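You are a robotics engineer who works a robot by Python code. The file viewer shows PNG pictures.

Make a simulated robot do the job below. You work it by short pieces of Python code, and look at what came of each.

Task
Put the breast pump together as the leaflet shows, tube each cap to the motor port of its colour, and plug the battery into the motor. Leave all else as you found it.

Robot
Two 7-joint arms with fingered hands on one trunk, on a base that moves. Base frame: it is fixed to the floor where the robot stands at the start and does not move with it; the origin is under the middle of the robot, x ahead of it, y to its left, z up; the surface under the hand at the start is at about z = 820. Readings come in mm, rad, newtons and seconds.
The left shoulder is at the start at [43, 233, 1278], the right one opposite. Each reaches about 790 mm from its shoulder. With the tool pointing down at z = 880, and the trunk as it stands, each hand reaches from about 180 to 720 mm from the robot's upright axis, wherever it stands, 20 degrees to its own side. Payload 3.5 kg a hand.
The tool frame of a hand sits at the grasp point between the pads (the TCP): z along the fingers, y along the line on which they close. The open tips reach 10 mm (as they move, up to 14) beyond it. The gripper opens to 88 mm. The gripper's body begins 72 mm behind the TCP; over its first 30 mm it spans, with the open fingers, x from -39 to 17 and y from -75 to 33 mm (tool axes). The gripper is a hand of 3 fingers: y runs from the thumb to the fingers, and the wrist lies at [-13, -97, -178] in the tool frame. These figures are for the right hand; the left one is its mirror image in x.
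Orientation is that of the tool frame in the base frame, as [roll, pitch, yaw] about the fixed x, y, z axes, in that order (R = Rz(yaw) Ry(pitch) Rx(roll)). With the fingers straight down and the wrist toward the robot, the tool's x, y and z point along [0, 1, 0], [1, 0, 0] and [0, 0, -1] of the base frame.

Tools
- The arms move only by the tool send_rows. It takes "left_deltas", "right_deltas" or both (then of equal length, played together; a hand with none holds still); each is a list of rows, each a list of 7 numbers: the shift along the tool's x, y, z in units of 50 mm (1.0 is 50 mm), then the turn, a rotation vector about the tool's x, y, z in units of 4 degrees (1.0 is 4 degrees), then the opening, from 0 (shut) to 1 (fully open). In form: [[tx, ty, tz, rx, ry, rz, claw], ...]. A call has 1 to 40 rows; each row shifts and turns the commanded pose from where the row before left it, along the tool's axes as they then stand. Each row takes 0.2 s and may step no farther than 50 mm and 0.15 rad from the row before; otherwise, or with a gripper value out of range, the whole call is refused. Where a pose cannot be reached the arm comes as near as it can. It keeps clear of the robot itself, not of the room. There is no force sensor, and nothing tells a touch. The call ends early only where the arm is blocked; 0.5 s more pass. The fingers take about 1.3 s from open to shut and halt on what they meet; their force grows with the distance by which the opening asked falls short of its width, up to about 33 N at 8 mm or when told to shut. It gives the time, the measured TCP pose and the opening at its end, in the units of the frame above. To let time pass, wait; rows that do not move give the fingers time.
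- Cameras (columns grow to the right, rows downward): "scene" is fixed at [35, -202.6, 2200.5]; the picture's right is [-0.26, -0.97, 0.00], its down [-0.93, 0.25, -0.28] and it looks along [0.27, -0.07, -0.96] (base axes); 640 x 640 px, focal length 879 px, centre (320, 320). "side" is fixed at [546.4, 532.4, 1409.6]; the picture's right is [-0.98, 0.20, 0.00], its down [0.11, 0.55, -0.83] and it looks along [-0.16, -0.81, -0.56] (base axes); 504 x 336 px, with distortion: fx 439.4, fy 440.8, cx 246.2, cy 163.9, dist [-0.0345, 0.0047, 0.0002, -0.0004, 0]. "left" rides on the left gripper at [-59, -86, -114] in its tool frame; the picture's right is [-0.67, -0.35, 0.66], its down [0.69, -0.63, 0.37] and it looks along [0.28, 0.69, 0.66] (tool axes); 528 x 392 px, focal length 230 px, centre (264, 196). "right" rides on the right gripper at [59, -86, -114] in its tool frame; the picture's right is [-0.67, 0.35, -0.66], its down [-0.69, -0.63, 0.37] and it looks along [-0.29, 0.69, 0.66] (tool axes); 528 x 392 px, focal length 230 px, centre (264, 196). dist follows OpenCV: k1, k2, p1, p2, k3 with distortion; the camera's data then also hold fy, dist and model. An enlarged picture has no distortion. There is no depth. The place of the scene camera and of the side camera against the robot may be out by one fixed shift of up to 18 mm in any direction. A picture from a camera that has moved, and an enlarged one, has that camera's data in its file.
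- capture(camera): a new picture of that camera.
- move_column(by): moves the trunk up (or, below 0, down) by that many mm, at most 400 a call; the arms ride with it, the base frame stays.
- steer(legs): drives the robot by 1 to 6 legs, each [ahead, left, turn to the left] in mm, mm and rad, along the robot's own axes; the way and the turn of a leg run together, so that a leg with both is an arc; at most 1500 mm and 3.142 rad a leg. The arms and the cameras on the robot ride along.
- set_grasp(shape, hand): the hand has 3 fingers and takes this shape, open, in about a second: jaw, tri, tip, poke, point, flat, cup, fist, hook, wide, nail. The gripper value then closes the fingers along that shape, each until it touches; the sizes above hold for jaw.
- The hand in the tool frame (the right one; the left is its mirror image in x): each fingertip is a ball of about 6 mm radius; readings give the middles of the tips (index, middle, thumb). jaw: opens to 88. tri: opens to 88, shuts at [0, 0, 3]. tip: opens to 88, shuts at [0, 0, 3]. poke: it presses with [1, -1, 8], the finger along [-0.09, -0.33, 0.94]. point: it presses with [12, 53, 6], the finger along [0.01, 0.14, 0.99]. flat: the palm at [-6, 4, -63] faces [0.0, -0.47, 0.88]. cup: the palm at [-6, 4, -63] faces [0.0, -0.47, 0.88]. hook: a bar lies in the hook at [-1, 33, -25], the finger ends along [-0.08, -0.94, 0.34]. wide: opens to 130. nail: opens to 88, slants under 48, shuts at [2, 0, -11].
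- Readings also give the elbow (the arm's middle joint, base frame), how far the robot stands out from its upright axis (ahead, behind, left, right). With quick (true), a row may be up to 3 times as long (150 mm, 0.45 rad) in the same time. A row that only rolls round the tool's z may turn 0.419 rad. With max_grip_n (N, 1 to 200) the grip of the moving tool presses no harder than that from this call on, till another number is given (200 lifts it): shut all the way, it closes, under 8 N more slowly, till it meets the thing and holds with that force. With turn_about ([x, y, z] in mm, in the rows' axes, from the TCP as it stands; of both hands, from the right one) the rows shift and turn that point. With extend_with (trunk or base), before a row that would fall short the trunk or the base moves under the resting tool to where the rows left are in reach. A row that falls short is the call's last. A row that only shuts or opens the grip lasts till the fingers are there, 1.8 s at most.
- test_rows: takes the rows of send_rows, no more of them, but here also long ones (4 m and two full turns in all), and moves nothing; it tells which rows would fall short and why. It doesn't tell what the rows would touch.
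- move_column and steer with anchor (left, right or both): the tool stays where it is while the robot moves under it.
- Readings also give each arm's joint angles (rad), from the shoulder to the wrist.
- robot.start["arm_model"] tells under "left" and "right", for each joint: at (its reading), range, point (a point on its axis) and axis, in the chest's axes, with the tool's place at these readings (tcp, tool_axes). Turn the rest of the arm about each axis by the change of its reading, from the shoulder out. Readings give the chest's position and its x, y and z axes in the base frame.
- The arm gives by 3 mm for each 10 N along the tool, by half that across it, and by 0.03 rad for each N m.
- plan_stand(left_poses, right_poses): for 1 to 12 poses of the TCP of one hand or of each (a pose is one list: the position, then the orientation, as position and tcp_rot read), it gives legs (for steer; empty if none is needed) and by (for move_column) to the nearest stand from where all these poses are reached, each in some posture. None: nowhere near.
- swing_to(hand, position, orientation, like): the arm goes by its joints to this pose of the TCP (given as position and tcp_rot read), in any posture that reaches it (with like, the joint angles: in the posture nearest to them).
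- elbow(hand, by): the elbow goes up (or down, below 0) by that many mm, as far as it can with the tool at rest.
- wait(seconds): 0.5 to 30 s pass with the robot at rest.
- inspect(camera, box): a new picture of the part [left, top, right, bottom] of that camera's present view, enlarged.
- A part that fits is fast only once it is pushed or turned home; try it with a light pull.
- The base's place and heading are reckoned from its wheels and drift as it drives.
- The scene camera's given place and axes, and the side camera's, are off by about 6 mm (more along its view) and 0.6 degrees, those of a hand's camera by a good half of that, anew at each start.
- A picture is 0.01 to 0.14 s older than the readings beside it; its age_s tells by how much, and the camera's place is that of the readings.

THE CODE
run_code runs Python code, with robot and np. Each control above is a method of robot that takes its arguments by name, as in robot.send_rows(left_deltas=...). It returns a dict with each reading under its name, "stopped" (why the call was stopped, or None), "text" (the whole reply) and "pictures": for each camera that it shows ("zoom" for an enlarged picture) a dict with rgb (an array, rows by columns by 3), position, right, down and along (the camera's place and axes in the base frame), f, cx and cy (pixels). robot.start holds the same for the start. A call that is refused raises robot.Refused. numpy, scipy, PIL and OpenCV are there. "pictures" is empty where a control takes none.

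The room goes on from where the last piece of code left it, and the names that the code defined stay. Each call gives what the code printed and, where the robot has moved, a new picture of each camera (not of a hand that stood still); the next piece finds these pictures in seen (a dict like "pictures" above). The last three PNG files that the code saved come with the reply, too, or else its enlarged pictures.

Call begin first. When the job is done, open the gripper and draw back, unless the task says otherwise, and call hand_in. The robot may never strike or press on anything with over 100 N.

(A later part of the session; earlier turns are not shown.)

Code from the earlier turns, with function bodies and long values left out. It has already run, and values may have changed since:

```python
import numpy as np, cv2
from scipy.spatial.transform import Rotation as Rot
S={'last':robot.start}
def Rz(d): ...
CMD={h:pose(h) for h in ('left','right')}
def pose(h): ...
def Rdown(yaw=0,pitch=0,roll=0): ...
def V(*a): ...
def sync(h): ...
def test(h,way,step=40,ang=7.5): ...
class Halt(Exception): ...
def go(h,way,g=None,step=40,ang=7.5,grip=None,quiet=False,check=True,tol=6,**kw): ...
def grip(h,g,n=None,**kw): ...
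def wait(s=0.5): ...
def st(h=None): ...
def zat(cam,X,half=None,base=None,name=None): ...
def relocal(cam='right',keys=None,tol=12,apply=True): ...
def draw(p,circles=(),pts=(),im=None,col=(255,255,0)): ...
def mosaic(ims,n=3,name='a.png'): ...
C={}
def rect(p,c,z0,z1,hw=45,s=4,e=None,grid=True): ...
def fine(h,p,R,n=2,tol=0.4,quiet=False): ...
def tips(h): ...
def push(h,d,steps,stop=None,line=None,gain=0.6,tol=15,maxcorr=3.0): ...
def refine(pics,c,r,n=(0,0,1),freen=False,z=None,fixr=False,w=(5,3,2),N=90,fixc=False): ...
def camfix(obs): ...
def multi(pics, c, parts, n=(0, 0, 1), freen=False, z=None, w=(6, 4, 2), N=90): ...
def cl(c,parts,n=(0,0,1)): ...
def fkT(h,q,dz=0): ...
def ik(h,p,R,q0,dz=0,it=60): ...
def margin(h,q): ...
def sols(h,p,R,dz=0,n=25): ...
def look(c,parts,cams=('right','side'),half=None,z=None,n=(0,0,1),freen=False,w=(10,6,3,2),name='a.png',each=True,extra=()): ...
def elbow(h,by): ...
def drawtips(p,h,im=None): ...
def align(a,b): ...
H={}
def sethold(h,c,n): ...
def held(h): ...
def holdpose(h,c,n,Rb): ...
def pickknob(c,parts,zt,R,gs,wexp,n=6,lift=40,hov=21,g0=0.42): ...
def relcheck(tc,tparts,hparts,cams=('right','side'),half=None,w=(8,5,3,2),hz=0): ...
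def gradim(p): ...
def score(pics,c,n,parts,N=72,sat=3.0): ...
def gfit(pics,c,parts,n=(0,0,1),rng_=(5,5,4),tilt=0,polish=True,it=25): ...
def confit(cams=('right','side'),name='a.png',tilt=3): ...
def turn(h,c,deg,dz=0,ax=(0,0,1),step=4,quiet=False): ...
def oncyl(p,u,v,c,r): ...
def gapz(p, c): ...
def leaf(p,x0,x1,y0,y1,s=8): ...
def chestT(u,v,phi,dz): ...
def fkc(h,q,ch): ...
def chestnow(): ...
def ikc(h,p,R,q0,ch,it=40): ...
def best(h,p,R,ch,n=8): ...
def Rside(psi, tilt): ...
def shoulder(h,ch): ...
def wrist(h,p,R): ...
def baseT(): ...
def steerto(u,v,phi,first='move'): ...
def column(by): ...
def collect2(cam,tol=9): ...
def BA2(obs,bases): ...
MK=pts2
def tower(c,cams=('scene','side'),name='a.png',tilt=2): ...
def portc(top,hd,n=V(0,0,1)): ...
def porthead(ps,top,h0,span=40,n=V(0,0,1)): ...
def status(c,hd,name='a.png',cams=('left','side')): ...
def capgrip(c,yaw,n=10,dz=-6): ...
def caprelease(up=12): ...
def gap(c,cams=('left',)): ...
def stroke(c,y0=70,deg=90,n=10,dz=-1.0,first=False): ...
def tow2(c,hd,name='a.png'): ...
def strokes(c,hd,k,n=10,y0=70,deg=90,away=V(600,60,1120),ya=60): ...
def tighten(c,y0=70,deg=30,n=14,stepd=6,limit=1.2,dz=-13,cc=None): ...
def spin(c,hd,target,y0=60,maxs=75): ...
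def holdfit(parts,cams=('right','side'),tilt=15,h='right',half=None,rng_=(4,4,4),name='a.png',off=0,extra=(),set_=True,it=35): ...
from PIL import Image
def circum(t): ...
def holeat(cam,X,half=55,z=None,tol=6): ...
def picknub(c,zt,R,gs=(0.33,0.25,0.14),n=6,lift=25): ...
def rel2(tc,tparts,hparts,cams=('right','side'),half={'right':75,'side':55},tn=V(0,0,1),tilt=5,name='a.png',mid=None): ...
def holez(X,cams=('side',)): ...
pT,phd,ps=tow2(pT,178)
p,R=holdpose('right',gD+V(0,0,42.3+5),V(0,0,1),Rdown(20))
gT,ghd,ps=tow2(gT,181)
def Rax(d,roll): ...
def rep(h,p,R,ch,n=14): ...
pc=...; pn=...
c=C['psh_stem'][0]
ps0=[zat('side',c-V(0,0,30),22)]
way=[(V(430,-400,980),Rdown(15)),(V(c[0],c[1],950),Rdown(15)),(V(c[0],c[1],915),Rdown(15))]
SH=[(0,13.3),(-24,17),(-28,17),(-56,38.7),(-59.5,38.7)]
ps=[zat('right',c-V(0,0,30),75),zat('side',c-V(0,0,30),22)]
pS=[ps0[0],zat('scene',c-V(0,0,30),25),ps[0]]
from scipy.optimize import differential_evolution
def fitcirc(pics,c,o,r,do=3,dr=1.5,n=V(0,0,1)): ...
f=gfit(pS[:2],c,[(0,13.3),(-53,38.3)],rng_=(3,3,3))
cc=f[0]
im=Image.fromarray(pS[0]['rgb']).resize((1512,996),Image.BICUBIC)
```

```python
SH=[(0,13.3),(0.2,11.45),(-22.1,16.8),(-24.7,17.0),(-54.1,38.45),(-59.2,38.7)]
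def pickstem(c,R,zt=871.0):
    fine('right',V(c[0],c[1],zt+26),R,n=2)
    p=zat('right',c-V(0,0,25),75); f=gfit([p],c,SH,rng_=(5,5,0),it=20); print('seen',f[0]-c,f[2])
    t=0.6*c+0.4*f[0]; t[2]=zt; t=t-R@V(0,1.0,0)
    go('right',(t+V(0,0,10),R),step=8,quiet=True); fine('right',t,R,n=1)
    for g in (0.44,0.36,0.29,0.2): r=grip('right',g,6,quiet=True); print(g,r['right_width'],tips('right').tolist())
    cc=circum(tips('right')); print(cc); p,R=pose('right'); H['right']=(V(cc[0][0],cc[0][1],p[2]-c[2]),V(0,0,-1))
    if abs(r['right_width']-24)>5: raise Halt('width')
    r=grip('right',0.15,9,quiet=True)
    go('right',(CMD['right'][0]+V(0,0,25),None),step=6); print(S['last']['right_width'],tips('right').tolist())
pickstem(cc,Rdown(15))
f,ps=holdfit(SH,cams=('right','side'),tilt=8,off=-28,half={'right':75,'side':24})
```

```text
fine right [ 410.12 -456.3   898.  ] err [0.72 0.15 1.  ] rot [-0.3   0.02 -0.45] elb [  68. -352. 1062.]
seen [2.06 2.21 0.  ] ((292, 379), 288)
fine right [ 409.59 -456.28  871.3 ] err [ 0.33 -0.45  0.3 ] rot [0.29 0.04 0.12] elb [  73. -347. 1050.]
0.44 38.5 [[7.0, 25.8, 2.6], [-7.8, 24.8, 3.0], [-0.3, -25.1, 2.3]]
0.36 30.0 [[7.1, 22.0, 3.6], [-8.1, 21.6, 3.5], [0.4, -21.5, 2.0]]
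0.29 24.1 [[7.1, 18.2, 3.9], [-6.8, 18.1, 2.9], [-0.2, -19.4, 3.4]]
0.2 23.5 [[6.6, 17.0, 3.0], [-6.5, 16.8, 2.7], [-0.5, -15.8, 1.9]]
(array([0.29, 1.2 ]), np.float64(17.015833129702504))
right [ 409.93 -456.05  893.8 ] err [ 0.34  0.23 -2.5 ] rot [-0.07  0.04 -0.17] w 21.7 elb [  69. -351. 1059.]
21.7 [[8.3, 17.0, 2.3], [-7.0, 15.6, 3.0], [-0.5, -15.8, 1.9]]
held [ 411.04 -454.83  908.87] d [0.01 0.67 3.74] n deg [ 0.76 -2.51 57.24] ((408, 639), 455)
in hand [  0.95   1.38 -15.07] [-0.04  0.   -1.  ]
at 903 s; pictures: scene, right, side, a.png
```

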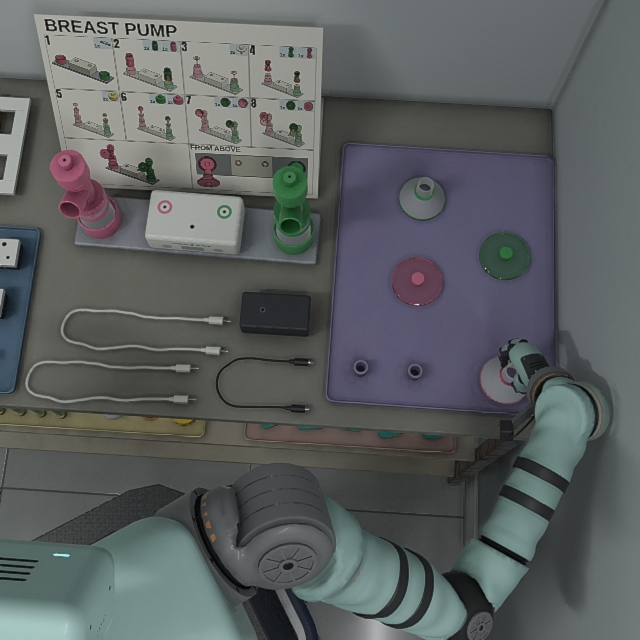

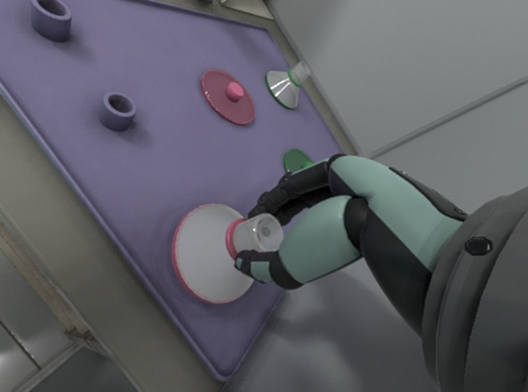

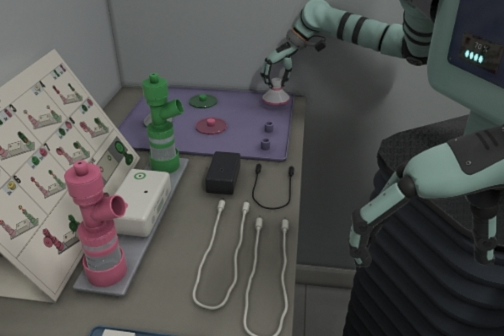

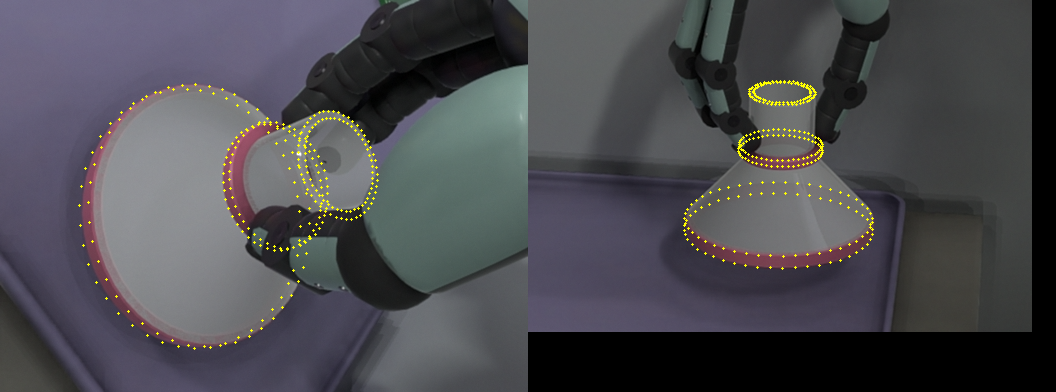

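```python
H['right']=(V(0.3,1.2,-12.5),V(0,0,-1))
ch=chestT(0,140,12,0)
for X in (V(430,180,1100),V(450,230,1120)):
  for hd in (102,80):
    a=Rz(hd)@V(1,0,0); print(X,hd)
    print('   right',' | '.join('%d:%s'%(r,rep('right',X,Rax(a,r),ch)) for r in (-135,-90,-45,0)))
    print('   left ',' | '.join('%d:%s'%(r,rep('left',X+a*46,Rax(-a,r),ch)) for r in (-45,0,45,90,135)))
print('steady',' | '.join('%d:%s'%(y,rep('right',pT+V(0,0,29),Rdown(y),ch)) for y in (20,40,60,80,100)))
```

```text
[ 430.  180. 1100.] 102
   right -135:m0.38 el[ 270 -270 1100] | -90:m0.44 el[ 160 -160  970] | -45:m0.73 el[ 210 -210 1010] | 0:m1.08 el[ 290 -200 1070]
   left  -45:m1.04 el[ 230  540 1170] | 0:m1.09 el[ 200  560 1140] | 45:m0.75 el[ 60 500 990] | 90:m0.46 el[ 50 490 980] | 135:m0.41 el[ 110  560 1050]
[ 430.  180. 1100.] 80
   right -135:m0.19 el[110 -10 960] | -90:m0.27 el[ 60 -60 950] | -45:m0.53 el[ 130 -170  970] | 0:m0.80 el[ 230 -220 1030]
   left  -45:   --    | 0:m0.84 el[ 240  490 1140] | 45:m1.05 el[ 170  560 1100] | 90:m0.78 el[ 170  600 1170] | 135:m0.77 el[ 150  500 1040]
[ 450.  230. 1120.] 102
   right -135:m0.50 el[ 270 -160 1030] | -90:m0.52 el[ 230 -180 1010] | -45:m0.80 el[ 280 -200 1060] | 0:m1.05 el[ 330 -160 1100]
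   left  -45:m0.94 el[ 210  540 1130] | 0:m1.16 el[ 190  580 1150] | 45:m0.80 el[  70  520 1000] | 90:m0.50 el[  80  590 1060] | 135:m0.49 el[110 440 990]
[ 450.  230. 1120.] 80
   right -135:m0.27 el[ 370 -180 1320] | -90:m0.36 el[ 210 -170  990] | -45:m0.61 el[ 170 -130  970] | 0:m0.87 el[ 300 -200 1080]
   left  -45:   --    | 0:m0.69 el[ 240  490 1130] | 45:m1.18 el[ 200  580 1160] | 90:m0.59 el[ 120  550 1050] | 135:m0.87 el[ 160  560 1090]
steady 20:m0.90 el[ 390  -70 1210] | 40:m0.99 el[ 390  -80 1250] | 60:m0.88 el[ 390  -70 1220] | 80:m0.53 el[ 390  -20 1270] | 100:   --
at 903 s; pictures: none, as the robot has not moved
```

```python
way=[(V(420,-440,980),Rdown(15)),(V(450,-260,1060),Rdown(20)),(V(480,-80,1080),Rdown(30))]
print(test('right',way)); go('right',way,step=30)
steerto(0,140,12); wait(1.0)
print(MK)
print(relocal('left',tol=16,apply=False))
print(relocal('right',tol=16,apply=False))
```

```text
every row is in reach
right [ 478.89  -79.34 1078.5 ] err [-1.11  0.66 -1.5 ] rot [-0.07  0.    0.02] w 21.7 elb [ 298. -403. 1221.]
base (array([ -2.29, 145.04,   0.  ]), np.float64(11.84118779217495)) [453.0, 253.0, 570.0, 609.0]
left [ 340.28  419.22 1156.4 ] x [ 0.26  0.96 -0.  ] y [ 0.96 -0.26  0.  ] z [-0. -0. -1.] w 79.7 J [ 1.03  1.43 -0.67  2.36  1.78 -1.46  1.18] el [  70.  675. 1286.]
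right [ 394.17 -141.31 1077.2 ] x [-0.18  0.98 -0.  ] y [ 0.98  0.18 -0.  ] z [-0. -0. -1.] w 21.7 J [-0.32  1.41  0.4   2.47  1.5  -1.48  1.24] el [ 110. -385. 1220.]
{'pp': array([650.31,  98.87, 882.14]), 'gp': array([648.4 ,   2.58, 882.18]), 'bj': array([494.84, -70.76, 861.15]), 'mj': array([619.23,  51.29, 882.19])}
pp [ 1.31 -0.3   0.  ]
gp [ 1.39 -0.31  0.  ]
bj [ 1.72 -0.36  0.  ]
mj [ 1.38 -0.29  0.  ]
fix deg -0.07642621076270525 t [-1.48  1.12  0.  ] res [0.06 0.1  0.18 0.02]
None
pp [ 2.13 -1.17  0.  ]
gp [ 2.31 -1.1   0.  ]
bj [ 2.44 -1.27 -0.  ]
mj [ 2.25 -1.14  0.  ]
fix deg -0.07659181586409913 t [-2.31  1.98  0.  ] res [0.08 0.01 0.06 0.02]
None
at 910 s; pictures: scene, right, left, side, 2178_zoom.png, 2179_zoom.png, 2180_zoom.png
```

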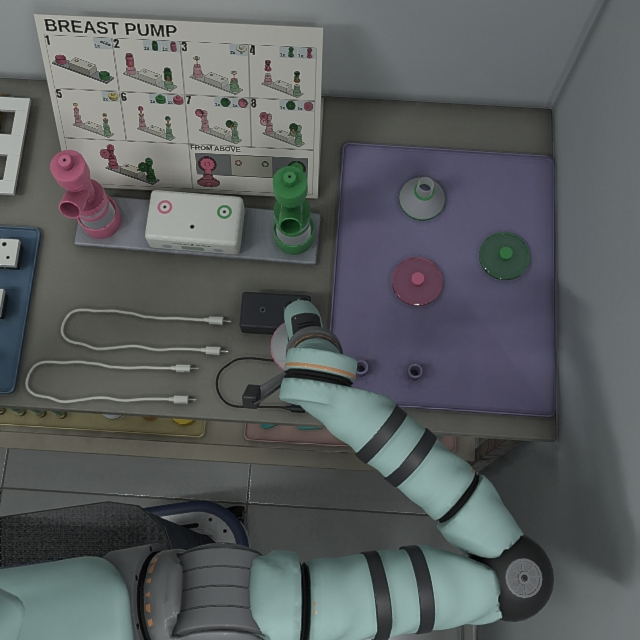

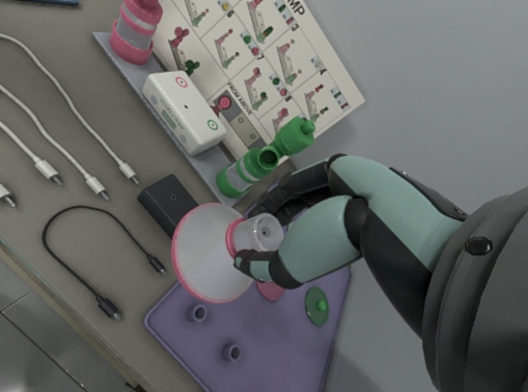

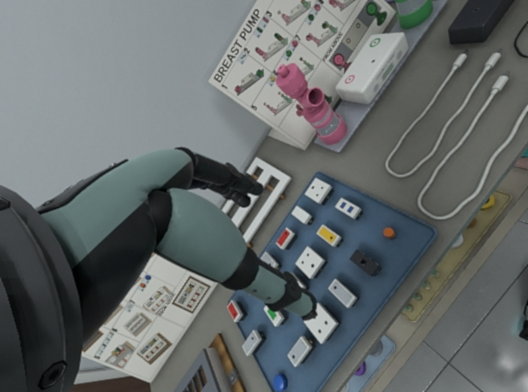

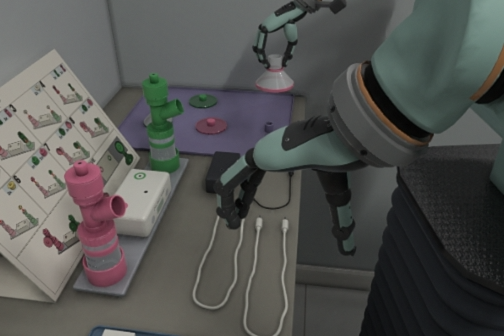

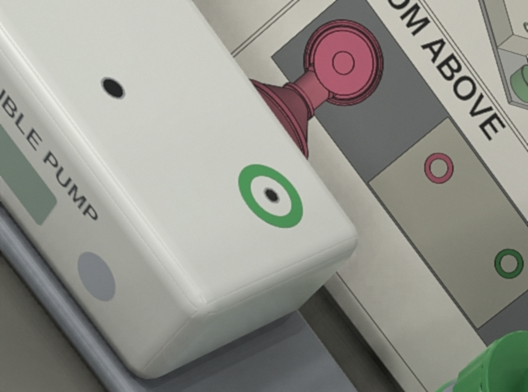

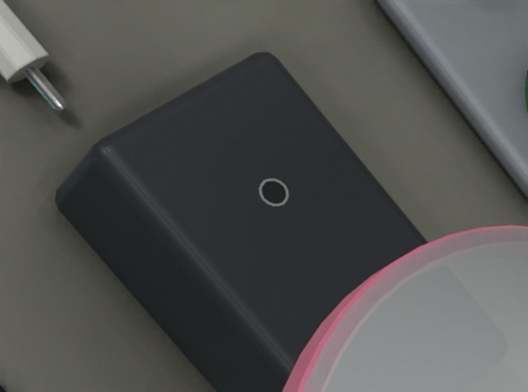

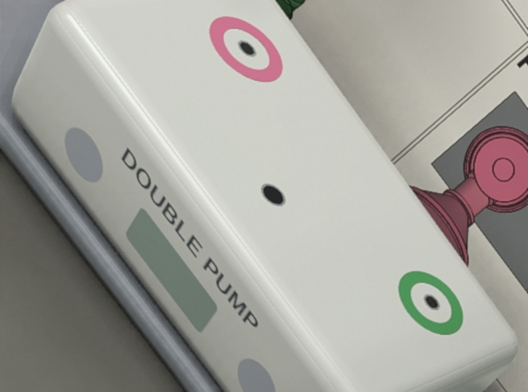

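```python
relocal('right',tol=16); sync('left'); sync('right')
X=V(450,190,1120); a=Rz(102)@V(1,0,0)
RR=Rax(a,-15); RL=Rax(-a,15)
wr=[(V(440,0,1110),Rot.from_rotvec(0.5*Rot.from_matrix(RR@pose('right')[1].T).as_rotvec()).as_matrix()@pose('right')[1]),(X,RR)]
print(test('right',wr))
wl=[(X+a*200,RL)]
print(test('left',wl))
go('left',wl,step=30,g=1.0)
go('right',wr,step=30)
st('left'); st('right')
f,ps=holdfit(SH,cams=('scene','side'),tilt=10,off=-28,rng_=(5,5,5),half={'scene':45,'side':55})
```

```text
pp [ 2.12 -1.17  0.  ]
gp [ 2.3  -1.09  0.  ]
bj [ 2.42 -1.29  0.  ]
mj [ 2.25 -1.14  0.  ]
fix deg -0.07881298541741884 t [-2.3   2.01  0.  ] res [0.08 0.03 0.04 0.02]
every row is in reach
every row is in reach
left [ 407.79  384.11 1119.9 ] err [-0.63 -1.52 -0.1 ] rot [-0.23 -0.21 -0.11] w 87.4 elb [ 83. 481. 993.]
right [ 449.26  190.31 1118.2 ] err [-0.74  0.31 -1.8 ] rot [-0.12  0.22  0.03] w 21.3 elb [199. -76. 982.]
left [ 408.17  386.04 1119.2 ] x [ 0.95  0.2  -0.26] y [0.25 0.06 0.97] z [ 0.21 -0.98  0.  ] w 87.4 J [ 0.35  0.27  0.1   1.46  2.87 -1.56 -0.71] el [ 83. 484. 993.]
right [ 449.26  190.31 1118.2 ] x [-0.94 -0.2   0.26] y [0.26 0.06 0.96] z [-0.21  0.98 -0.  ] w 21.3 J [ 0.38  0.09 -0.01  1.5   2.65 -1.4  -0.82] el [199. -76. 982.]
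held [ 452.45  176.71 1120.91] d [ 0.56 -1.38  1.46] n deg [ 12.15 -55.98   1.3 ] ((368, 526), 383)
in hand [  0.43   2.67 -13.97] [ 0.    0.02 -1.  ]
at 918 s; pictures: scene, right, left, side, a.png
```

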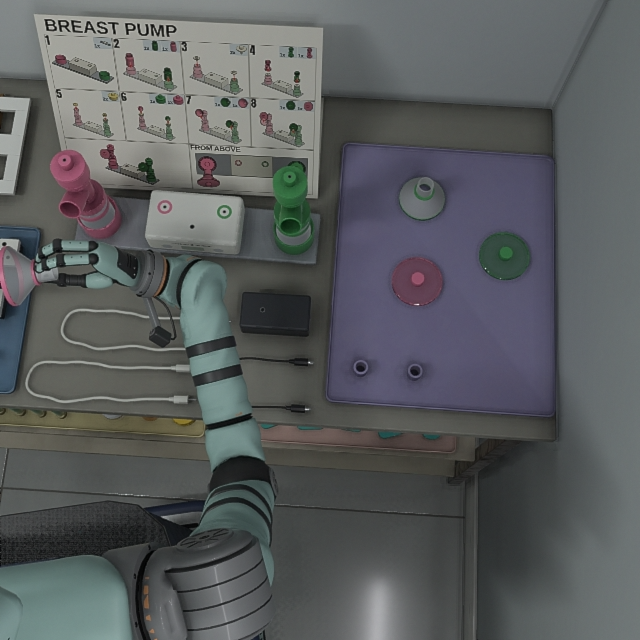

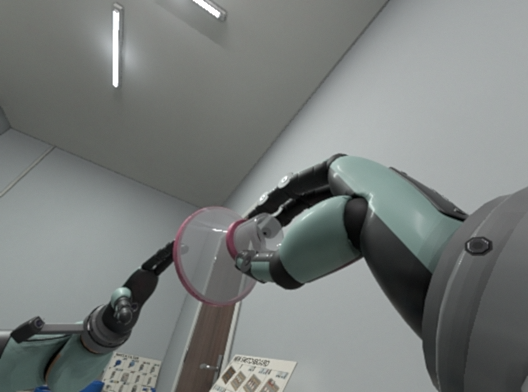

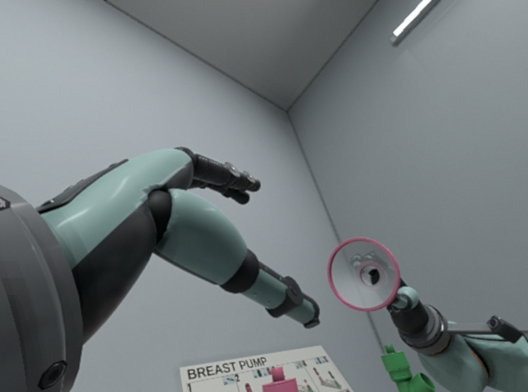

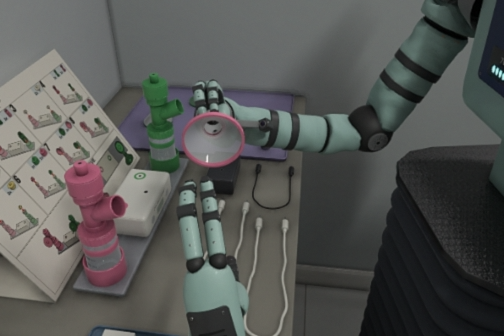

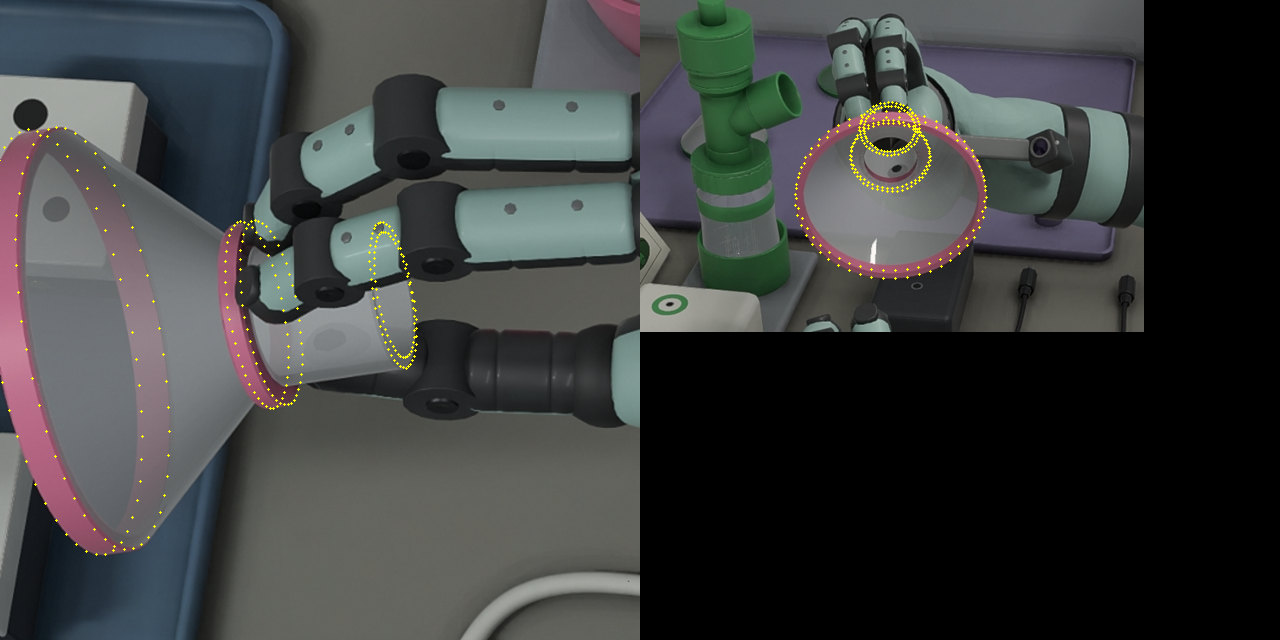

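```python
X=V(465,95,1120)
go('right',(X,RR),step=25)
f,ps=holdfit(SH,cams=('scene','side'),tilt=5,off=-28,rng_=(4,4,4),half={'scene':48,'side':50})
c,n=f[0],f[1]; rimc=c-56.7*n
RL=align(RL[:,2],n)@RL
print(rimc,n, tips('left'))
go('left',[(rimc-n*80,RL),(rimc-n*22,RL)],step=20); fine('left',rimc-n*20,RL)
ps=[zat('left',rimc,110),zat('scene',rimc-n*20,60),zat('side',rimc,65),zat('right',rimc,100)]
fl=gfit(ps[:1],c,SH,n=n,rng_=(5,5,5),tilt=4); print('left sees',fl[0]-56.7*fl[1]-rimc,fl[1]-n,fl[2])
mosaic([draw(q,cl(c,SH,n)) for q in ps],2,'b.png')
```

```text
right [ 463.53   94.01 1117.3 ] err [-1.47 -0.99 -2.7 ] rot [-0.12  0.22  0.03] w 21.3 elb [ 204. -116.  987.]
held [ 466.47   80.89 1120.54] d [-0.25  0.48  0.53] n deg [ 11.88 -56.03   1.57] ((396, 563), 370)
in hand [  0.71   3.14 -13.45] [ 0.01  0.03 -1.  ]
[ 454.72  136.33 1118.99] [ 0.21 -0.98  0.03] [[ -6.4  48.8   1. ]
 [  7.5  50.9   2.8]
 [  0.1 -49.8   1. ]]
left [ 448.46  156.33 1116.9 ] err [-1.7  -1.52 -1.49] rot [0.23 0.12 0.09] w 87.4 elb [117. 384. 991.]
fine left [ 449.06  156.44 1119.2 ] err [-1.51  0.54  0.76] rot [-0.18 -0.37 -0.07] elb [122. 388. 989.]
left sees [ 4.4  -4.31  3.81] [-0.08 -0.01 -0.01] ((121, 210), 184)
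at 924 s; pictures: scene, right, left, side, a.png, b.png
```

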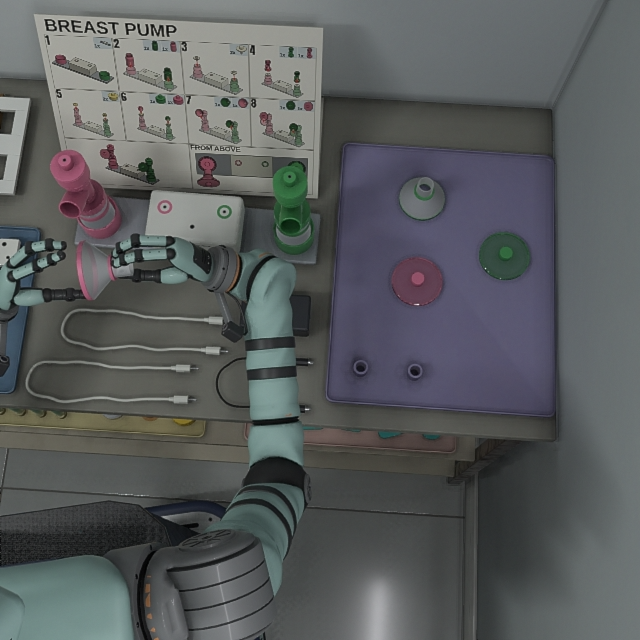

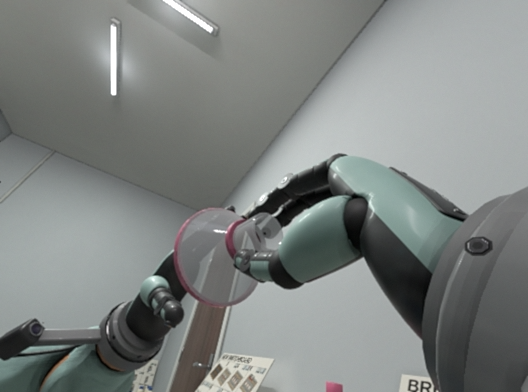

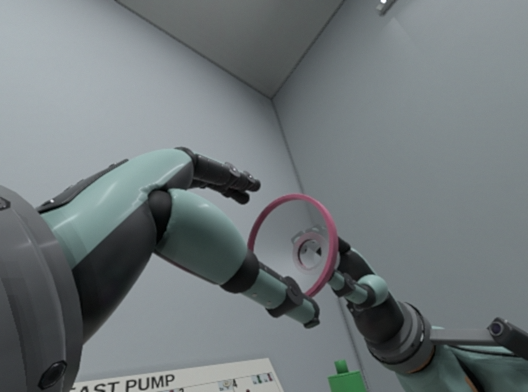

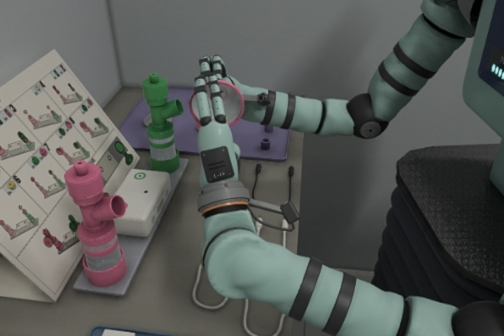

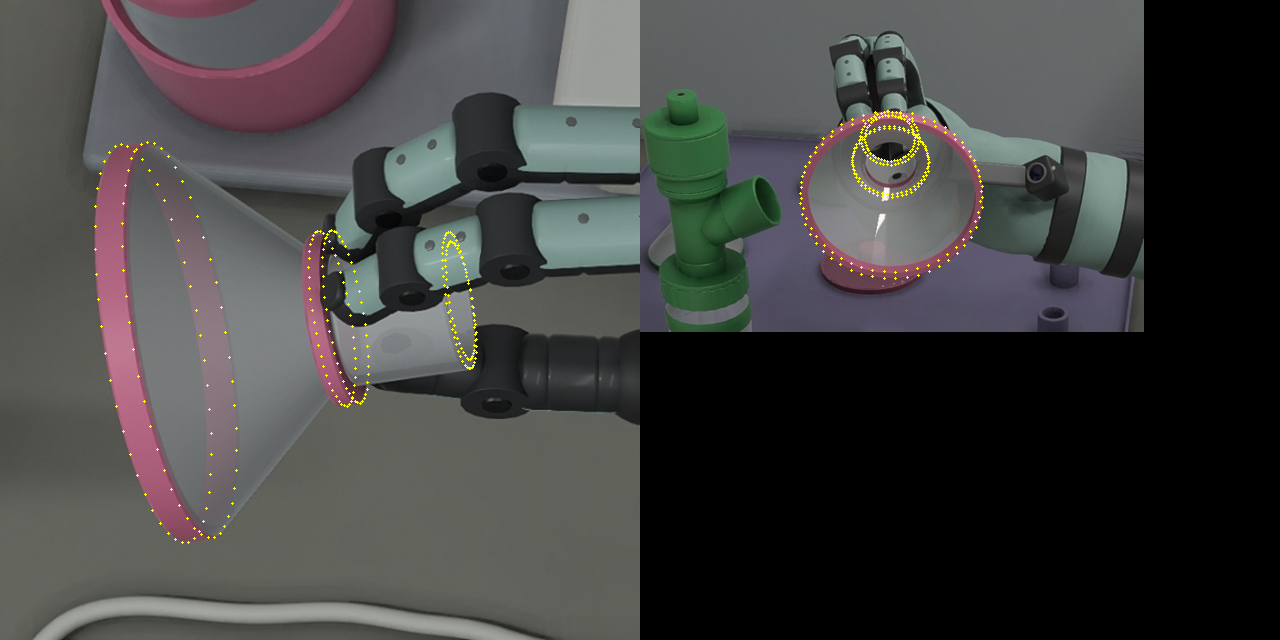

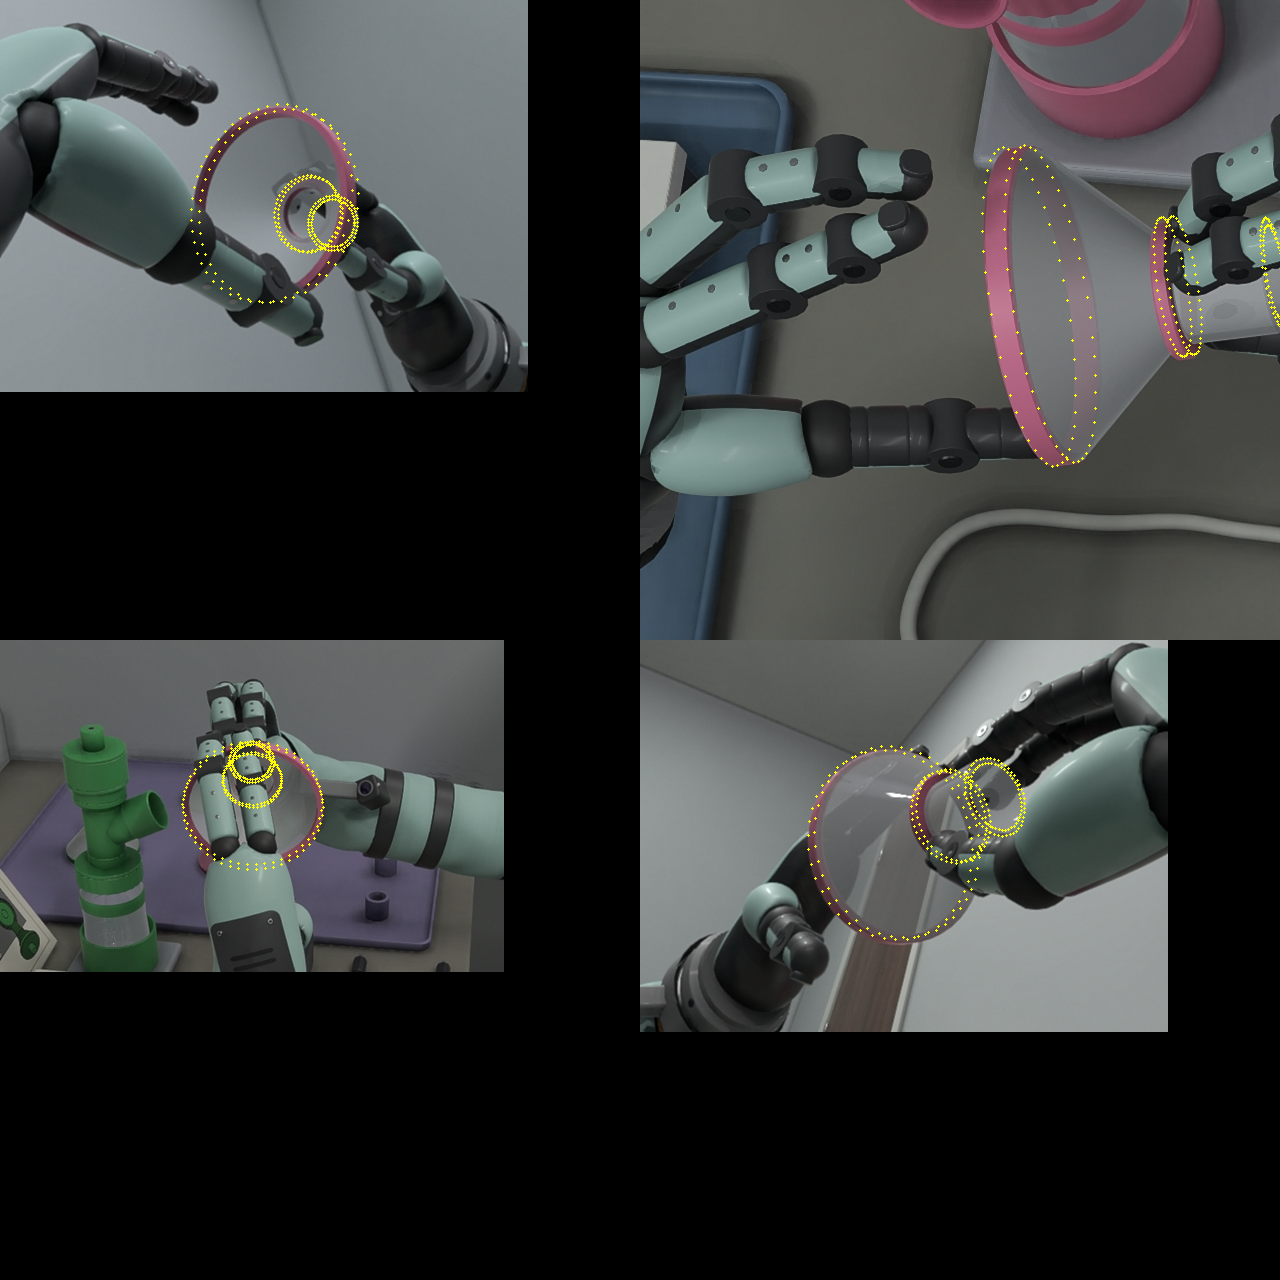

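```python
def tipsw(h):
    p,R=pose(h); return [p+R@t for t in tips(h)]
tgt=rimc+n*0.5-RL@V(0.3,0.3,0)
go('left',(tgt-n*7,RL),step=6,quiet=True); fine('left',tgt,RL,n=1)
for g in (0.95,0.90,0.85,0.80): r=grip('left',g,6,quiet=True); print(g,r['left_width'],tips('left').tolist())
print(circum(tips('left')))
ps=[zat('left',rimc,110),zat('scene',rimc,52),zat('right',rimc,100)]
mosaic([draw(q,cl(c,SH,n),pts=tipsw('left')) for q in ps],3,'b.png')
```

```text
fine left [ 455.26  136.04 1119.4 ] err [0.8  0.28 0.61] rot [-0.2   0.27  0.02] elb [126. 383. 994.]
0.95 78.3 [[-7.0, 47.5, 3.2], [7.5, 47.1, 3.2], [0.7, -47.6, 1.5]]
0.9 80.2 [[-7.1, 45.2, 3.7], [7.1, 45.8, 2.7], [-0.1, -46.4, 2.0]]
0.85 76.0 [[-6.7, 42.3, 4.1], [6.8, 42.9, 3.0], [-0.7, -42.4, 3.4]]
0.8 75.6 [[-6.7, 42.3, 4.1], [6.8, 42.9, 3.0], [-0.7, -42.4, 3.4]]
(array([1.93, 0.35]), np.float64(42.82935891034513))
at 928 s; pictures: scene, left, side, b.png
```

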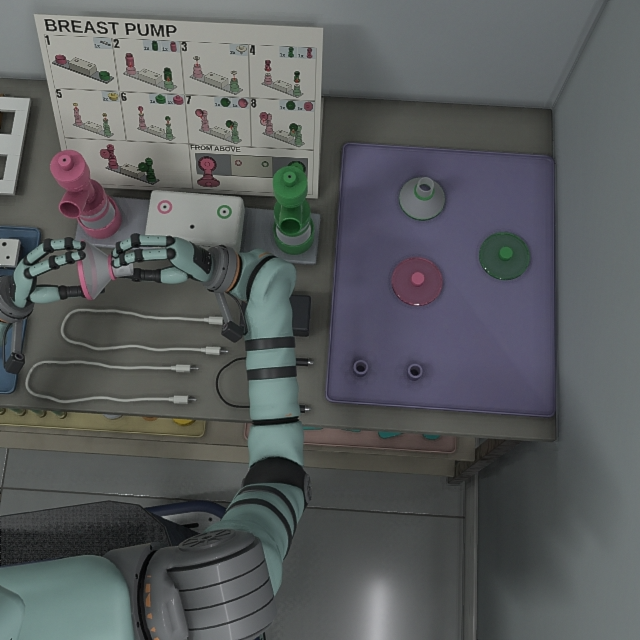

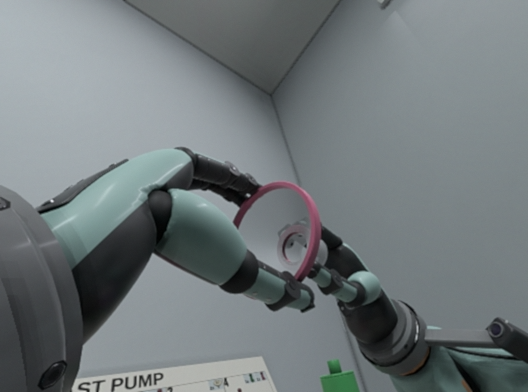

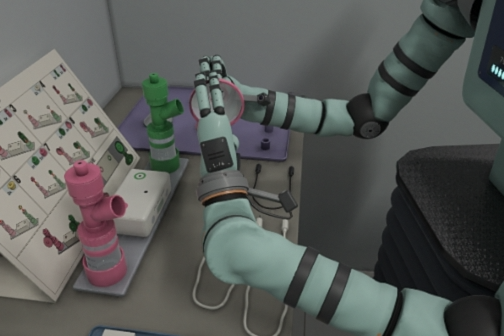

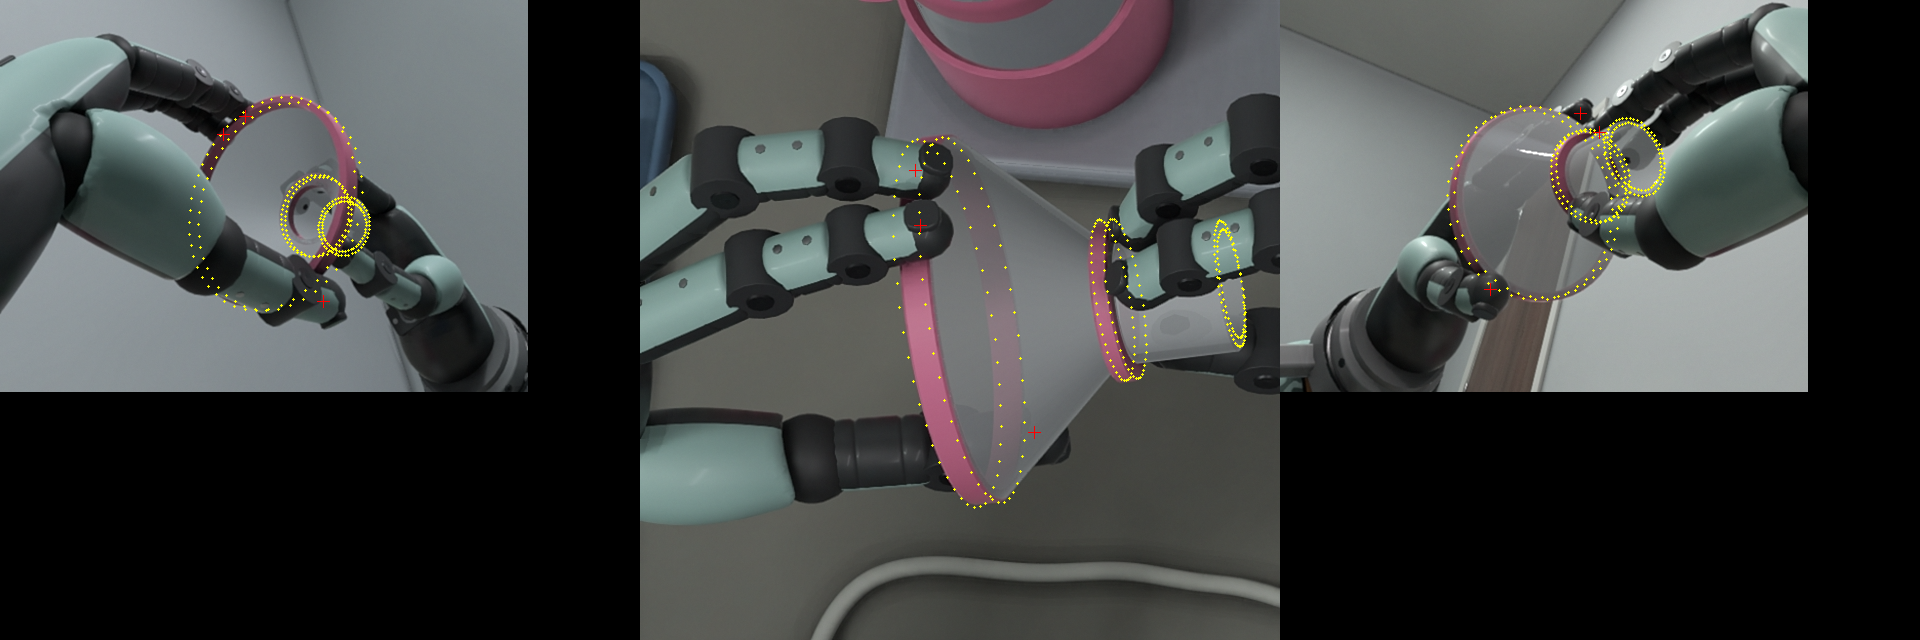

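```python
r=grip('left',0.72,12,quiet=True); print(r['left_width'],tips('left').tolist())
grip('right',0.32,quiet=True); grip('right',0.55)
sethold('left',c,n)
go('right',(CMD['right'][0]-a*50,None),step=10)
print(S['last']['left_width'],tips('left').tolist())
f,ps=holdfit(SH,cams=('scene','left','right'),tilt=8,off=-28,h='left',rng_=(6,6,6),half={'scene':50,'left':90,'right':80})
```

```text
73.5 [[-8.4, 41.6, 4.0], [6.9, 41.5, 2.5], [0.2, -40.8, 2.2]]
right [ 462.16   94.91 1118.9 ] err [-2.84 -0.09 -1.1 ] rot [-0.03  0.06  0.08] w 47.3 elb [ 201. -120.  987.]
in hand [-0.09 -0.63 56.46] [ 0. -0.  1.]
right [ 473.82   44.42 1117.9 ] err [-1.57 -1.67 -2.1 ] rot [0.02 0.13 0.12] w 47.8 elb [ 213. -121.  990.]
73.0 [[-7.1, 41.9, 3.0], [6.9, 41.5, 2.5], [-0.6, -42.2, 3.5]]
held [ 466.72   81.22 1119.87] d [ 0.29  0.55 -0.57] n deg [ 11.62 -56.1    1.19] ((511, 762), 531)
in hand [ 0.44 -1.06 55.96] [-0.   -0.01  1.  ]
at 933 s; pictures: scene, right, side, a.png
```

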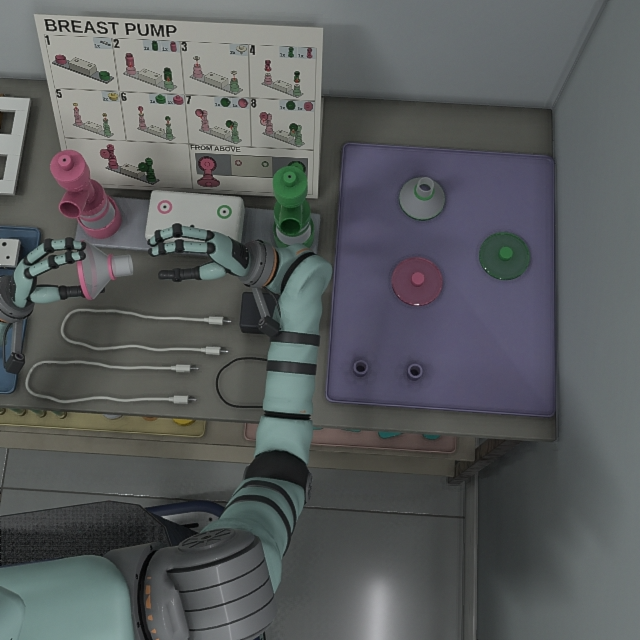

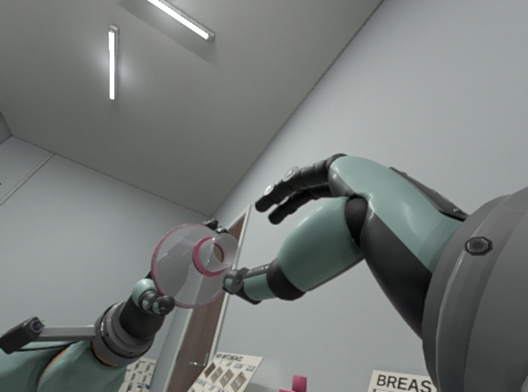

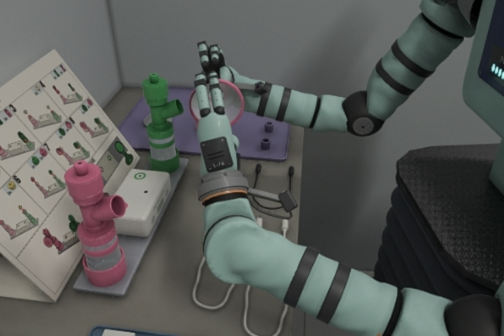

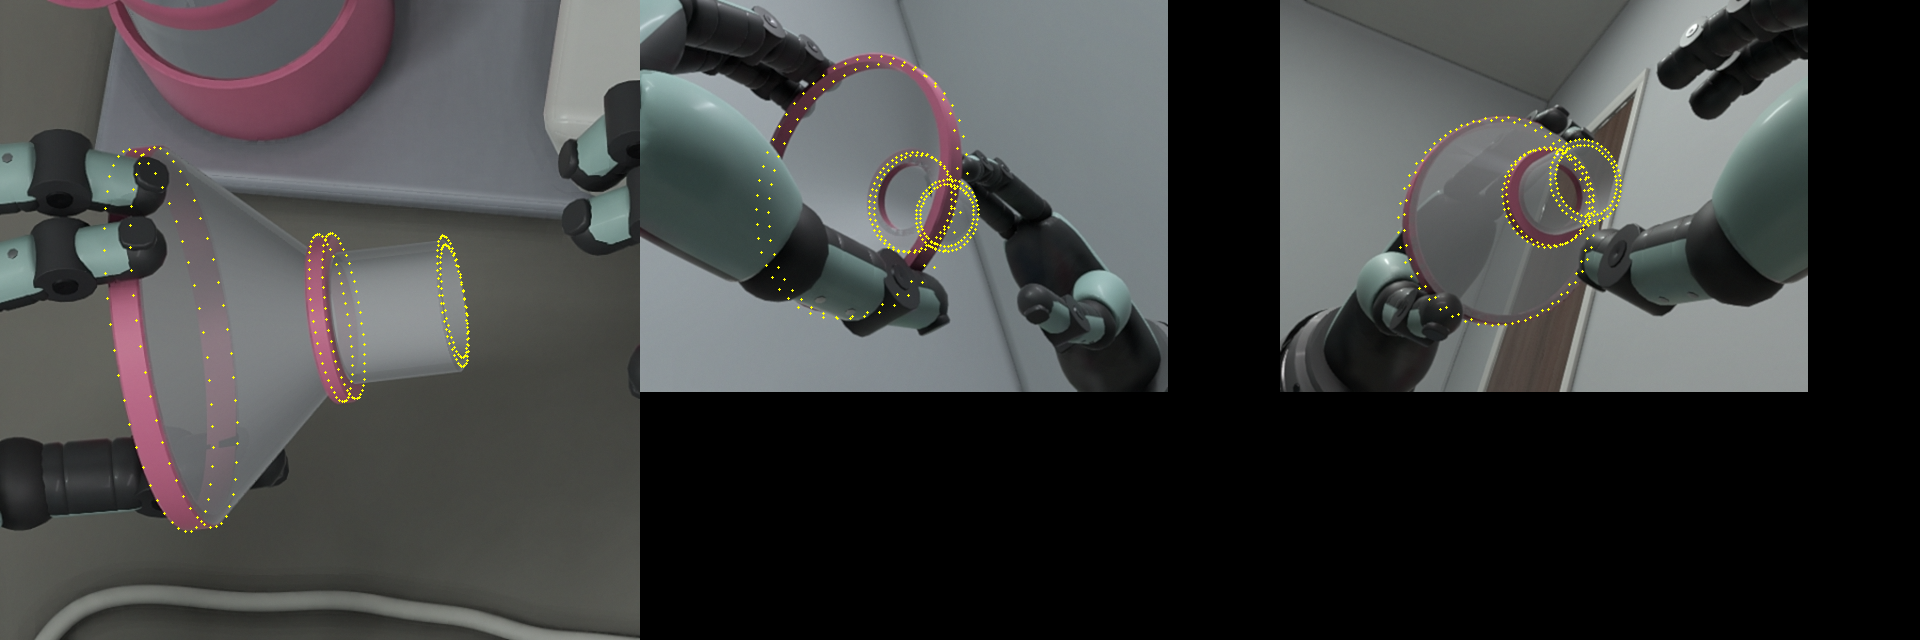

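```python
wr=[(V(480,-30,1125),RR),(V(500,-90,1130),Rdown(30))]
print(test('right',wr)); go('right',wr,step=30)
pT,phd,ps=tow2(pT,175,name='c.png')
pc,pn=portc(pT,phd)
RLi=Rax(-pn,-30)
p,R=holdpose('left',pc+pn*35,-pn,RLi)
wl=[(V(430,230,1110),R),(p+pn*25,R),(p,R)]
print(test('left',wl)); go('left',wl,step=25,ang=6)
st('left')
f,ps=holdfit(SH,cams=('scene','side'),tilt=8,off=-10,h='left',rng_=(6,6,6),half={'scene':60,'side':70},extra=[(pc,16.8,pn)])
```

```text
right hand would fall short: row 2 (row 2: joint 5 at its end (1 is at the shoulder); short by 16.0 mm and 0.0 rad; another posture of the arm reaches the last pose; with extend_with the robot looks for a place from which the rows are in reach)
Traceback (most recent call last):
  File "code152", line 2, in <module>
    print(test('right',wr)); go('right',wr,step=30)
                             ~~^^^^^^^^^^^^^^^^^^^^
Halt: right hand would fall short: row 3 (row 3: joint 5 at its end (1 is at the shoulder); short by 16.0 mm and 0.0 rad; another posture of the arm reaches the last pose; with extend_with the robot looks for a place from which the rows are in reach)
at 933 s; pictures: scene, side
```

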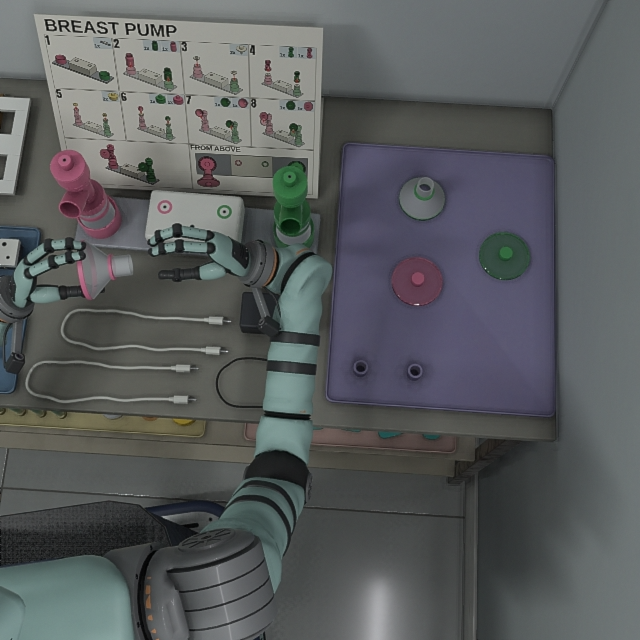

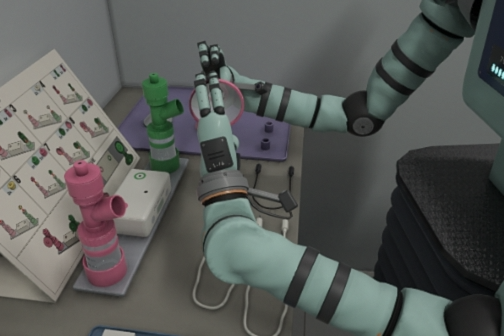

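```python
wr=[(V(500,-90,1110),Rdown(30))]
print(test('right',wr)); go('right',wr,step=20)
pT,phd,ps=tow2(pT,175,name='c.png')
pc,pn=portc(pT,phd)
RLi=Rax(-pn,-30)
p,R=holdpose('left',pc+pn*35,-pn,RLi)
wl=[(V(430,230,1110),R),(p+pn*25,R),(p,R)]
print(test('left',wl)); go('left',wl,step=25,ang=6)
st('left')
f,ps=holdfit(SH,cams=('scene','side'),tilt=8,off=-10,h='left',rng_=(6,6,6),half={'scene':60,'side':70},extra=[(pc,16.8,pn)])
```

```text
every row is in reach
right [ 499.8   -90.38 1110.  ] err [-0.2  -0.38  0.  ] rot [ 0.08  0.09 -0.12] w 47.8 elb [ 229. -330. 1172.]
top [ 638.9   211.97 1018.61] tilt [-0.42  0.45] ((264, 433), 372) port (np.float64(175.0), 285)
every row is in reach
left [ 511.55  221.8  1024.3 ] err [ 1.01 -0.69  0.17] rot [ 0.09 -0.    0.17] w 72.3 elb [ 172.  541. 1080.]
left [ 511.55  221.8  1024.3 ] x [0.29 0.84 0.45] y [ 0.32 -0.53  0.78] z [ 0.9  -0.08 -0.42] w 72.3 J [ 0.8   0.58 -1.23  1.77  1.92  0.86 -1.96] el [ 172.  541. 1080.]
held [ 561.13  219.45 1000.38] d [-0.7   1.16  0.43] n deg [ 51.14  -3.55 -25.61] ((439, 625), 461)
in hand [ 1.4  -1.56 55.06] [ 0.   -0.03  1.  ]
at 941 s; pictures: scene, right, left, side, c.png, a.png
```

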